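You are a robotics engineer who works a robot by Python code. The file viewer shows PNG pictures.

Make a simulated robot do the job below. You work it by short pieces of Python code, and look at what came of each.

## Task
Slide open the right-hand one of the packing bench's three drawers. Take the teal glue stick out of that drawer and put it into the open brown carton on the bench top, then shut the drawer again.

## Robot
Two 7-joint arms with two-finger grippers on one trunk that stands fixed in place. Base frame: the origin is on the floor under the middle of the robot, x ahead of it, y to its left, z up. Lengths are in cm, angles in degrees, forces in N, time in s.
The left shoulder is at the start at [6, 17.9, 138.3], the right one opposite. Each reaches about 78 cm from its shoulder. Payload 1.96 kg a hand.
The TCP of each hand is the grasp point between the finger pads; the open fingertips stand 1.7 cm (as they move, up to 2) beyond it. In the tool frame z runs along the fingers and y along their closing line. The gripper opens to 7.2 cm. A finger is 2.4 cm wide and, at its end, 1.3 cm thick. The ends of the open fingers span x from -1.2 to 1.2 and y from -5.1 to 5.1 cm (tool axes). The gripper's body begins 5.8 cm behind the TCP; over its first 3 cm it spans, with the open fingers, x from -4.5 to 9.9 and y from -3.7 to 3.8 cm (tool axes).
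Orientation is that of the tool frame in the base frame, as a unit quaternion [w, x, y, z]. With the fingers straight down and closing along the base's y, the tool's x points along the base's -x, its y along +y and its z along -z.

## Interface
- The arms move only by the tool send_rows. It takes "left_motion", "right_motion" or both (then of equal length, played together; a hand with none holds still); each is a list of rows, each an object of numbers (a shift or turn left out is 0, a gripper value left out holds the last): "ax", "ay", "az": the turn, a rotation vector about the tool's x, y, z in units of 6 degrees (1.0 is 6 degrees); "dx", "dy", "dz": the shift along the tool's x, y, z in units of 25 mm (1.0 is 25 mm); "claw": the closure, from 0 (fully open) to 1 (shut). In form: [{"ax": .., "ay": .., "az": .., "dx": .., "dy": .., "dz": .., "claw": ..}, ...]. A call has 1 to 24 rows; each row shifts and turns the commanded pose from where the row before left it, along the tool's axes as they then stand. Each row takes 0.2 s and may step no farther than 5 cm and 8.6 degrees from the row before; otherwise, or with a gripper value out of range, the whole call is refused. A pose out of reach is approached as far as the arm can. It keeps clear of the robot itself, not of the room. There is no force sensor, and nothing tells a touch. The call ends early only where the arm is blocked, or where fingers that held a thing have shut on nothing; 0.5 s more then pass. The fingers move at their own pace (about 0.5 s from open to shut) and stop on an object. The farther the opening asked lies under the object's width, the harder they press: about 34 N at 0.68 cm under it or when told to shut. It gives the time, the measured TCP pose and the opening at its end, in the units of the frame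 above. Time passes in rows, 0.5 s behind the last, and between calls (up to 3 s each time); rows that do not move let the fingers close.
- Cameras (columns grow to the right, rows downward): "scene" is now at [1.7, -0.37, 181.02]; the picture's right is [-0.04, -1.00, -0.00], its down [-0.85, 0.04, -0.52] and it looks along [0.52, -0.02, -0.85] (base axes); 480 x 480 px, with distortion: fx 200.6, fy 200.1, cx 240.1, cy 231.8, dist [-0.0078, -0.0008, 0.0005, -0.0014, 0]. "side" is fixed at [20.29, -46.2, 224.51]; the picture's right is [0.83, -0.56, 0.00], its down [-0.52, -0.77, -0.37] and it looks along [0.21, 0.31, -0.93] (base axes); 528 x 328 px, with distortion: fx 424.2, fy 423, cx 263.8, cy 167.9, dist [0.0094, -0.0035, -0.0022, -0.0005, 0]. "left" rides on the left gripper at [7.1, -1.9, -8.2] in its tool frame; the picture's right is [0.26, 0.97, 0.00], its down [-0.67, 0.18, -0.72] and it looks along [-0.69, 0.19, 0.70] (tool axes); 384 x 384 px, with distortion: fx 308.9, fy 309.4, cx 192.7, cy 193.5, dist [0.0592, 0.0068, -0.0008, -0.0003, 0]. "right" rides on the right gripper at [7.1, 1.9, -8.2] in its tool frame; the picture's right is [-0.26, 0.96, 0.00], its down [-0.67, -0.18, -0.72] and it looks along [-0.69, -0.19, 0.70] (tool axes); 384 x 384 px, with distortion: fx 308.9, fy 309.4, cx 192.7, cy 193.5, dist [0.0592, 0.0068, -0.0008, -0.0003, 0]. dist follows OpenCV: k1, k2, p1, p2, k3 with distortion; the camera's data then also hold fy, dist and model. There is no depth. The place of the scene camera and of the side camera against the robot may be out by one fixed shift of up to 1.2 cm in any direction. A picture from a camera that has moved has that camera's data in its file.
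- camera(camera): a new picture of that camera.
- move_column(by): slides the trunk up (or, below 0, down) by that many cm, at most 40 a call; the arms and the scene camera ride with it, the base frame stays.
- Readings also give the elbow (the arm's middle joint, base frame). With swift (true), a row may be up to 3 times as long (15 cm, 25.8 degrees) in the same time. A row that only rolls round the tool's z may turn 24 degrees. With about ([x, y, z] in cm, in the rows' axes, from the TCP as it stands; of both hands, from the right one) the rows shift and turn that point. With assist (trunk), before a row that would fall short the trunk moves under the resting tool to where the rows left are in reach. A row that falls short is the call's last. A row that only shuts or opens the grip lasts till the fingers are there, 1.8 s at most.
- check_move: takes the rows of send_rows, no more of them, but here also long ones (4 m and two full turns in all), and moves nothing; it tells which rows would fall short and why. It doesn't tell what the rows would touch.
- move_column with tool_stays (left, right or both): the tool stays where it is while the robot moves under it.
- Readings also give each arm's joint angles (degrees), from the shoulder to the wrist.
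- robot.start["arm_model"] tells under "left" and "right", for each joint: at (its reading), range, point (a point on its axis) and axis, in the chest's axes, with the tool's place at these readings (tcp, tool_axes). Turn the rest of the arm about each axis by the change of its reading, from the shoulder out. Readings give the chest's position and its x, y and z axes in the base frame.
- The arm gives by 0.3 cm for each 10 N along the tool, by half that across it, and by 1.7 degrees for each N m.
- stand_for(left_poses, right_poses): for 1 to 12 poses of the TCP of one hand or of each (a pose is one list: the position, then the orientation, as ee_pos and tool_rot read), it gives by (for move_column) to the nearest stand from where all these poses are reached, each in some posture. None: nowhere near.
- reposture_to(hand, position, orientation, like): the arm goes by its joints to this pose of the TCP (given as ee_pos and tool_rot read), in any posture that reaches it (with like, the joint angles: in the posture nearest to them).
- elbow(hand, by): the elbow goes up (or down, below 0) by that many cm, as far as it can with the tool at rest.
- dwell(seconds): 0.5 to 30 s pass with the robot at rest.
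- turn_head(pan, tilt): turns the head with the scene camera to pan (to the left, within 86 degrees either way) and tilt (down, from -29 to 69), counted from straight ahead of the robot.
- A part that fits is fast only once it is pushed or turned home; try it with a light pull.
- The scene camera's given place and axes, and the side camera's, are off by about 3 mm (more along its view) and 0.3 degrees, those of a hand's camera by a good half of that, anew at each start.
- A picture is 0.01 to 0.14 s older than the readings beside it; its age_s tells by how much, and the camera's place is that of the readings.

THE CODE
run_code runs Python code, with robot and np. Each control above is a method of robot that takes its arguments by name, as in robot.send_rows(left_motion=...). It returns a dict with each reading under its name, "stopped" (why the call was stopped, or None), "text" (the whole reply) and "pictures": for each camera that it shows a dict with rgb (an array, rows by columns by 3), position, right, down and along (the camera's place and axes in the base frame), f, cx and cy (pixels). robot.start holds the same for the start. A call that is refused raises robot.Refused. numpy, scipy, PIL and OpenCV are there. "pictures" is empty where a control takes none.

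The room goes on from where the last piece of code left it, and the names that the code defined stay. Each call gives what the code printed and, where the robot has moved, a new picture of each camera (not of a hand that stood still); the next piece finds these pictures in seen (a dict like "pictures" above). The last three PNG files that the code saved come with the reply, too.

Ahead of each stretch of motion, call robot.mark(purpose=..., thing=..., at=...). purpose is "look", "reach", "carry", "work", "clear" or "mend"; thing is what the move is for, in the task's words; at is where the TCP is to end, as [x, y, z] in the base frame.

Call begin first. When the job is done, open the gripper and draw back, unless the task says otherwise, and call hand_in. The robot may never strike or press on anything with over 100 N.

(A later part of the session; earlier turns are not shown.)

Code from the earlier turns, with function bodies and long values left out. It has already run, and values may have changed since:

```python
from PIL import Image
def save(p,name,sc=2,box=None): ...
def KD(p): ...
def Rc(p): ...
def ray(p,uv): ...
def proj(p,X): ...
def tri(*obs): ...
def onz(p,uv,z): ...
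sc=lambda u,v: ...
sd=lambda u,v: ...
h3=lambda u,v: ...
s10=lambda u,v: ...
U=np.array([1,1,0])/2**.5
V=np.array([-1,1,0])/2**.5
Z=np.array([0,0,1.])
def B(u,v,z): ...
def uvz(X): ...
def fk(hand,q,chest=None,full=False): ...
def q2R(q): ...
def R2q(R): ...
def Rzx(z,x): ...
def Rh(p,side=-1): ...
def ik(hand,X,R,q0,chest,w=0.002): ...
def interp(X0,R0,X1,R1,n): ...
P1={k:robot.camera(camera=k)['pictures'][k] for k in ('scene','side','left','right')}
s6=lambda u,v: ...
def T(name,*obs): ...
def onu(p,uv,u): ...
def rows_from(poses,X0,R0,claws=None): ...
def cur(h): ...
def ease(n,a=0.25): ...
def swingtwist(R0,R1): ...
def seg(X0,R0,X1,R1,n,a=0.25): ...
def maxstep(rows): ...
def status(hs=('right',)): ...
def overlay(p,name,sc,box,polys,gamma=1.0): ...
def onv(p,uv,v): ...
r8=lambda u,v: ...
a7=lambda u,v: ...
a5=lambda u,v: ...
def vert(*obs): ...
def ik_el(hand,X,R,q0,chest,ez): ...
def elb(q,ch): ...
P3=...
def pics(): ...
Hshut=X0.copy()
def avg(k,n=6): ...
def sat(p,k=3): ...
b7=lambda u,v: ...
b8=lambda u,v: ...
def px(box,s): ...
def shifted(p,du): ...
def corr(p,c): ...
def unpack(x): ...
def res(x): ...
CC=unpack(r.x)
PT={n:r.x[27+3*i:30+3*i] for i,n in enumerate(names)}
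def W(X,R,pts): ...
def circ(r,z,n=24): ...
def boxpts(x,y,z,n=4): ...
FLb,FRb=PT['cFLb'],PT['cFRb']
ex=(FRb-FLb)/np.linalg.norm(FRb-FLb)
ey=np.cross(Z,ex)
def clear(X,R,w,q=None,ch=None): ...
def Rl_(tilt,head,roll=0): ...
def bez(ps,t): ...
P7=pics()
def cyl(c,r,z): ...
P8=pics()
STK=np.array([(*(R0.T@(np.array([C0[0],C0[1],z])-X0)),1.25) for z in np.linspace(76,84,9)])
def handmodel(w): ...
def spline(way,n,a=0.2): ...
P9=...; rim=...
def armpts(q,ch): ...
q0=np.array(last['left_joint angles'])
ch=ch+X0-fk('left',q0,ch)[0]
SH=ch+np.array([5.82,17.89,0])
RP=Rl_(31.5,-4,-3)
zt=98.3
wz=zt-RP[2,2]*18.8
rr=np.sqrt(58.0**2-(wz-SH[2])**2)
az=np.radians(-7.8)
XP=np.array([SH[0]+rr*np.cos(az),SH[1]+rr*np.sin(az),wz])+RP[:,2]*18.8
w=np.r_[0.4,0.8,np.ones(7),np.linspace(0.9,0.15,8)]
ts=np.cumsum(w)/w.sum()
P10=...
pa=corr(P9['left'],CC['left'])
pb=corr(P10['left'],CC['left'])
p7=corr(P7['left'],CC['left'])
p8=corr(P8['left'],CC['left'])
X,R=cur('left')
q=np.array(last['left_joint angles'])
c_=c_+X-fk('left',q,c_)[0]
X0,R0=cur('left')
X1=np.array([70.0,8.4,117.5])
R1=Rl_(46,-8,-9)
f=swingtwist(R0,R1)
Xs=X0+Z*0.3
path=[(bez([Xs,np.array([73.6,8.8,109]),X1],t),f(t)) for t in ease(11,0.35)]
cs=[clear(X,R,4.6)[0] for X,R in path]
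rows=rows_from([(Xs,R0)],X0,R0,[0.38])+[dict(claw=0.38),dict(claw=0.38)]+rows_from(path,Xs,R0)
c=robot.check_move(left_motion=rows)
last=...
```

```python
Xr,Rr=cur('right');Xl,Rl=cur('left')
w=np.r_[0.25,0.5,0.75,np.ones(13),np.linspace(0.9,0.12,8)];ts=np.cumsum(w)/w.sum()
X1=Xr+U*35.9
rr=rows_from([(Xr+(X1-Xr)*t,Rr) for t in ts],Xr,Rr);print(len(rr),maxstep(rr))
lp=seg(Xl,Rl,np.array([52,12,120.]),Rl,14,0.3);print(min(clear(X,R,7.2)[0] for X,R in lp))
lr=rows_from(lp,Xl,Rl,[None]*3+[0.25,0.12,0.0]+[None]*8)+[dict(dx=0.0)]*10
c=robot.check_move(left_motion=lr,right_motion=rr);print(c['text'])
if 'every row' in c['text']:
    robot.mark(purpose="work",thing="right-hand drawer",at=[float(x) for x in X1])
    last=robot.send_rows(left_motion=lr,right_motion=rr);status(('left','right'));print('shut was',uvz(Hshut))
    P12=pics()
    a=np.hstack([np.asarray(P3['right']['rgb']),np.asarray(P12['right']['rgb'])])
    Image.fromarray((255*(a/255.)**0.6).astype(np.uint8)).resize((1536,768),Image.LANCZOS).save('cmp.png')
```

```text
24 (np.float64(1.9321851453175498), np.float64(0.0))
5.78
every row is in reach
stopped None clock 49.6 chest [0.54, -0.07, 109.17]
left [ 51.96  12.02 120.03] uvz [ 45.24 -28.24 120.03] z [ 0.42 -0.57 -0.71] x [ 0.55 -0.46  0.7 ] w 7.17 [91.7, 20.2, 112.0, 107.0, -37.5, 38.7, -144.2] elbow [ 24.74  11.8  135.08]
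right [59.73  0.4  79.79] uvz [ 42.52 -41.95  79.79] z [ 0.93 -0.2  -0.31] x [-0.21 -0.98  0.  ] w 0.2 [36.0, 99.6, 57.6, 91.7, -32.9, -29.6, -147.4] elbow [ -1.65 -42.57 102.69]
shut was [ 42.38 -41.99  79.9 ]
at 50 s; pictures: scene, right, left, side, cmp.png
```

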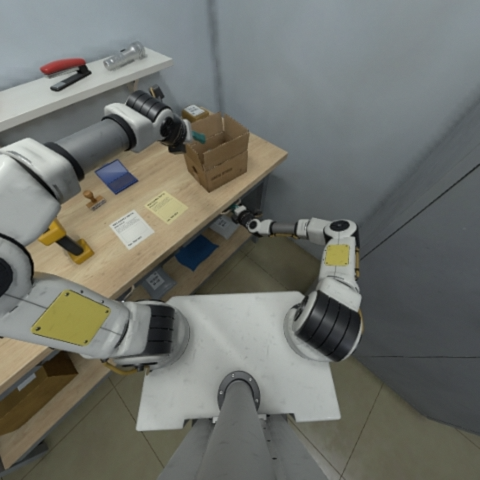

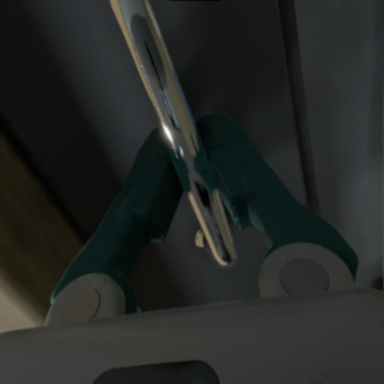

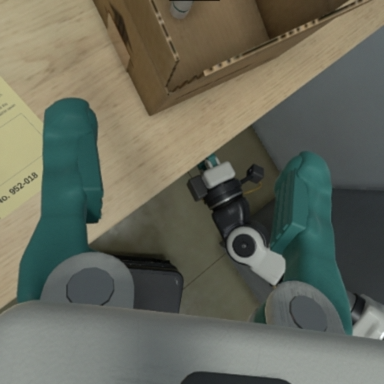

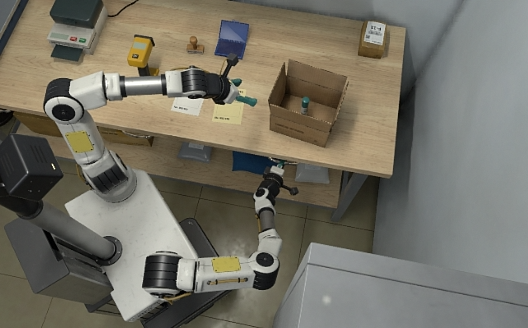

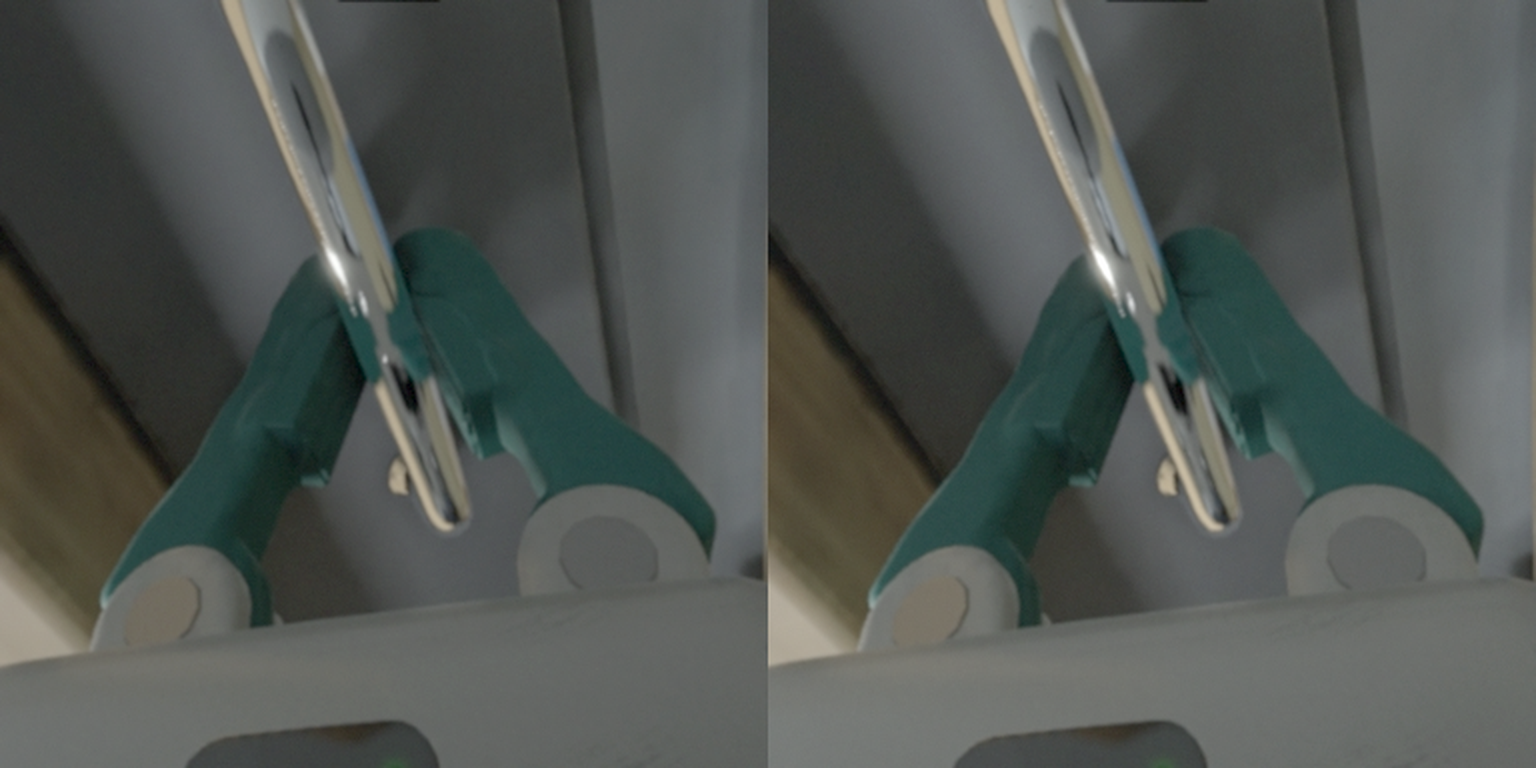

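```python
Xr,Rr=cur('right');X1=Xr-Rr[:,2]*13+V*1.0
path=seg(Xr,Rr,X1,Rr,9,0.35)
rows=[dict(claw=0.52)]+rows_from(path,Xr,Rr,[None]*5+[0.3,0.1,0.0,None])
c=robot.check_move(right_motion=rows);print(c['text'])
if 'every row' in c['text']:
    robot.mark(purpose="clear",thing="right-hand drawer",at=[float(x) for x in X1])
    last=robot.send_rows(right_motion=rows);status(('left','right'))
    P13=pics()
    a=np.vstack([np.asarray(P1['side']['rgb'])[10:200,110:410],np.asarray(P13['side']['rgb'])[10:200,110:410]])
    Image.fromarray(a.astype(np.uint8)).resize((1200,1520),Image.LANCZOS).save('cmp.png')
    overlay(P13['right'],'r.png',3,None,[[PT['footL']],[B(42.2,-42.2,79.95)]],0.6)
```

```text
every row is in reach
stopped None clock 53.1 chest [0.22, -0.01, 109.25]
left [ 51.69  12.15 120.12] uvz [ 45.14 -27.96 120.12] z [ 0.42 -0.57 -0.71] x [ 0.55 -0.46  0.7 ] w 7.17 [90.5, 19.8, 110.4, 106.7, -37.0, 38.3, -144.6] elbow [ 25.05  11.84 135.18]
right [48.67 -5.63 84.57] uvz [ 30.43 -38.4   84.57] z [ 0.93 -0.2  -0.31] x [-0.21 -0.98  0.  ] w 7.19 [55.2, 85.2, 50.4, 124.6, -34.4, -40.0, -147.4] elbow [-10.68 -44.17 109.21]
at 53 s; pictures: scene, right, side, cmp.png, r.png
```

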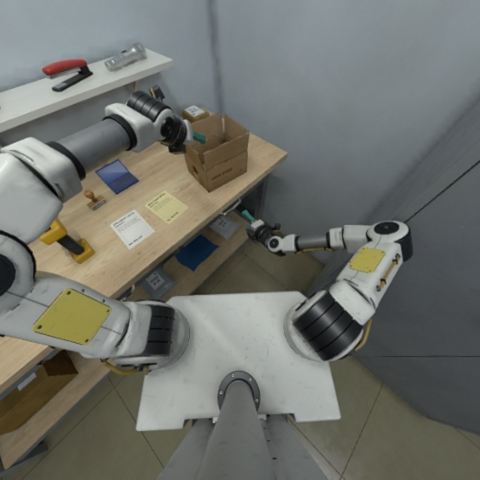

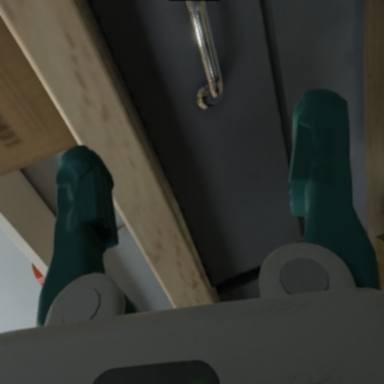

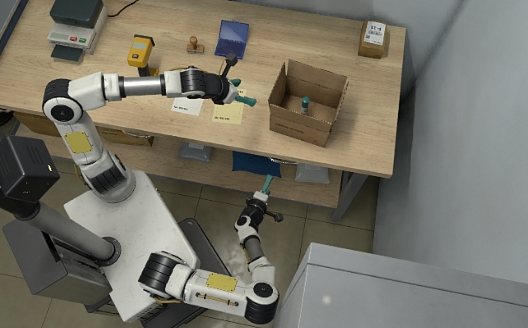

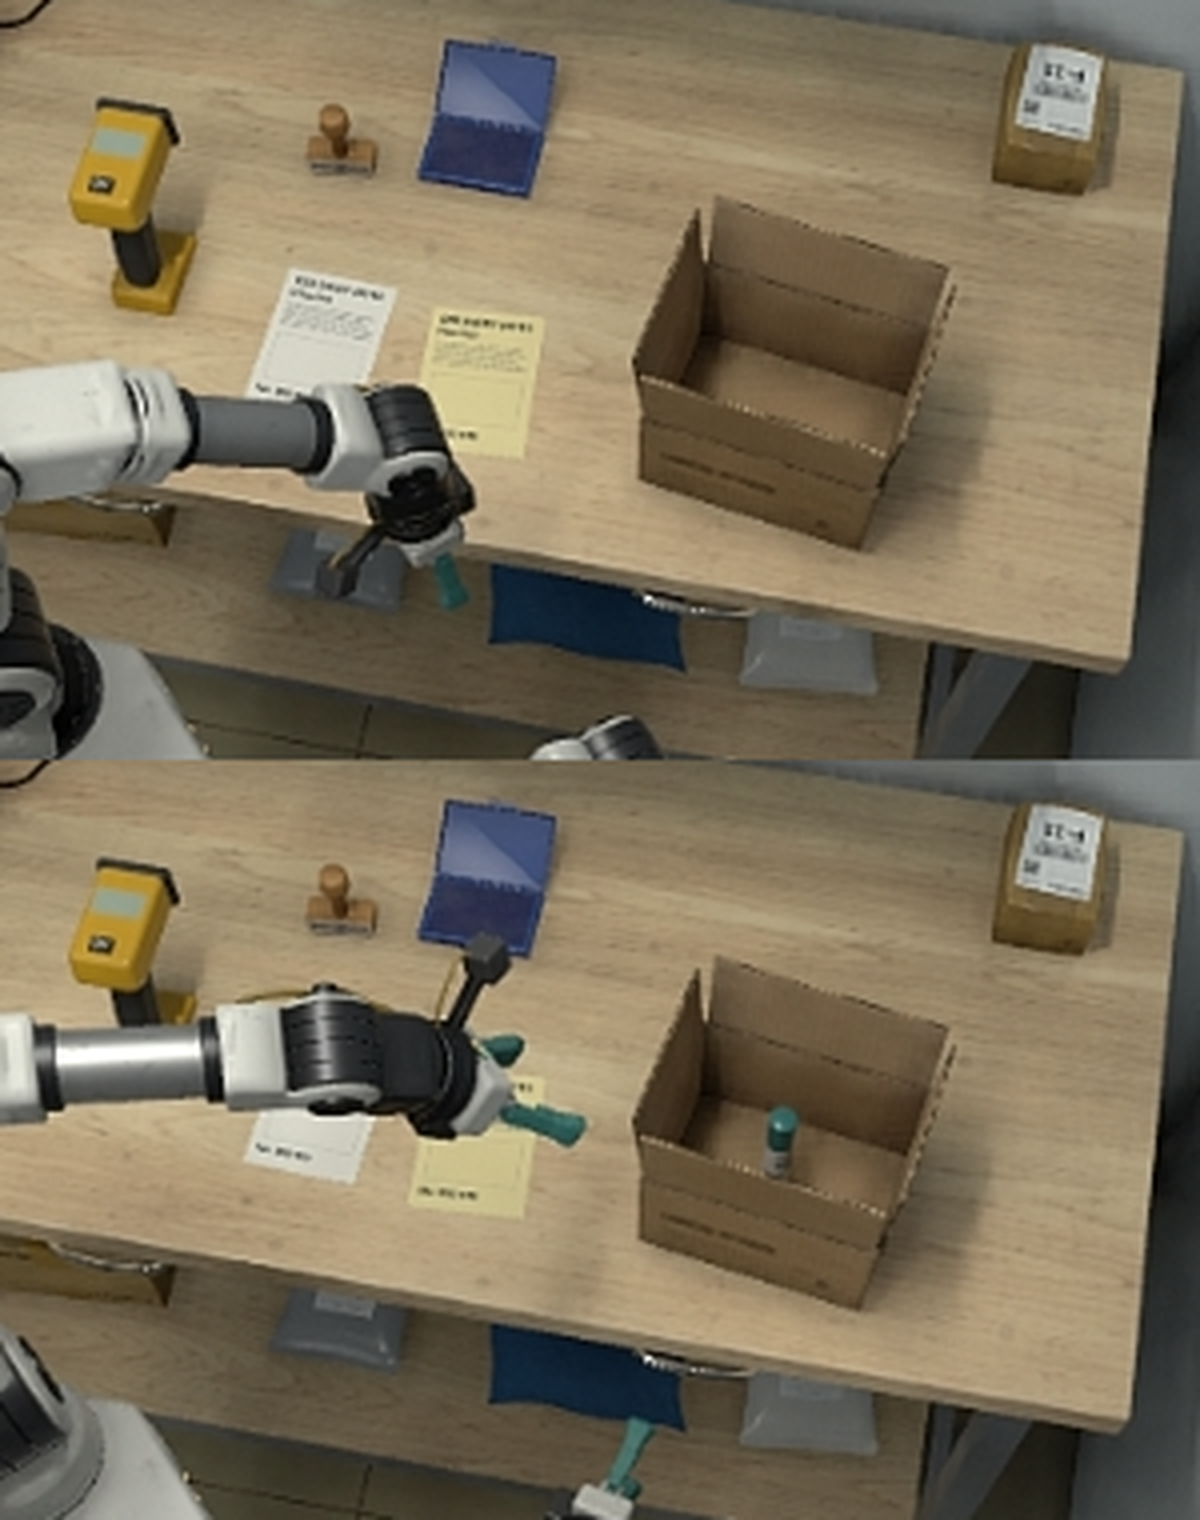

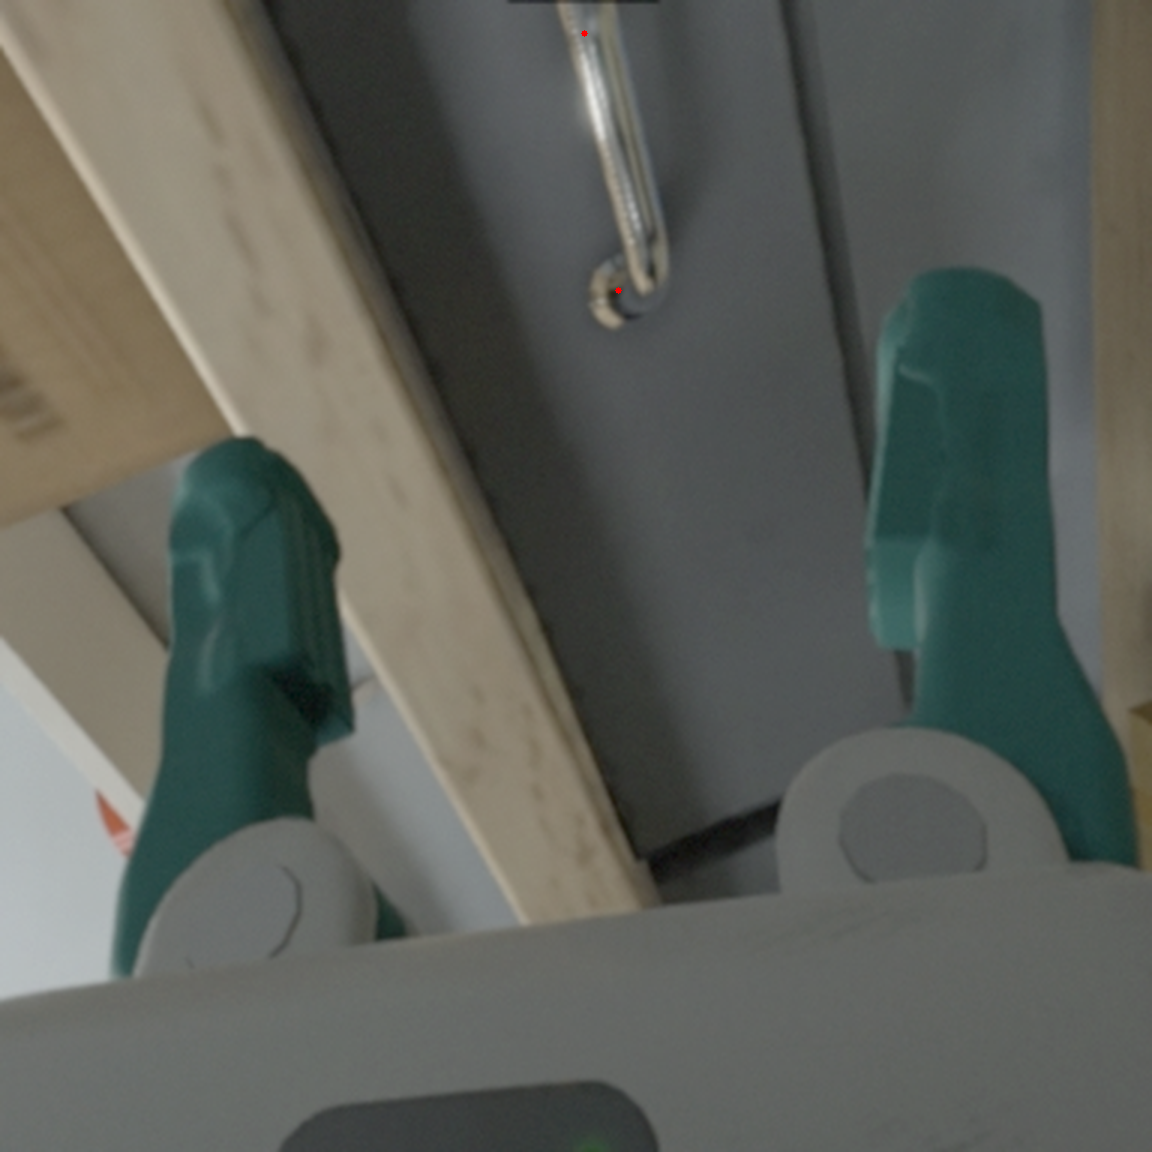

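Request:
hand_in()

```text
Handed in.
```

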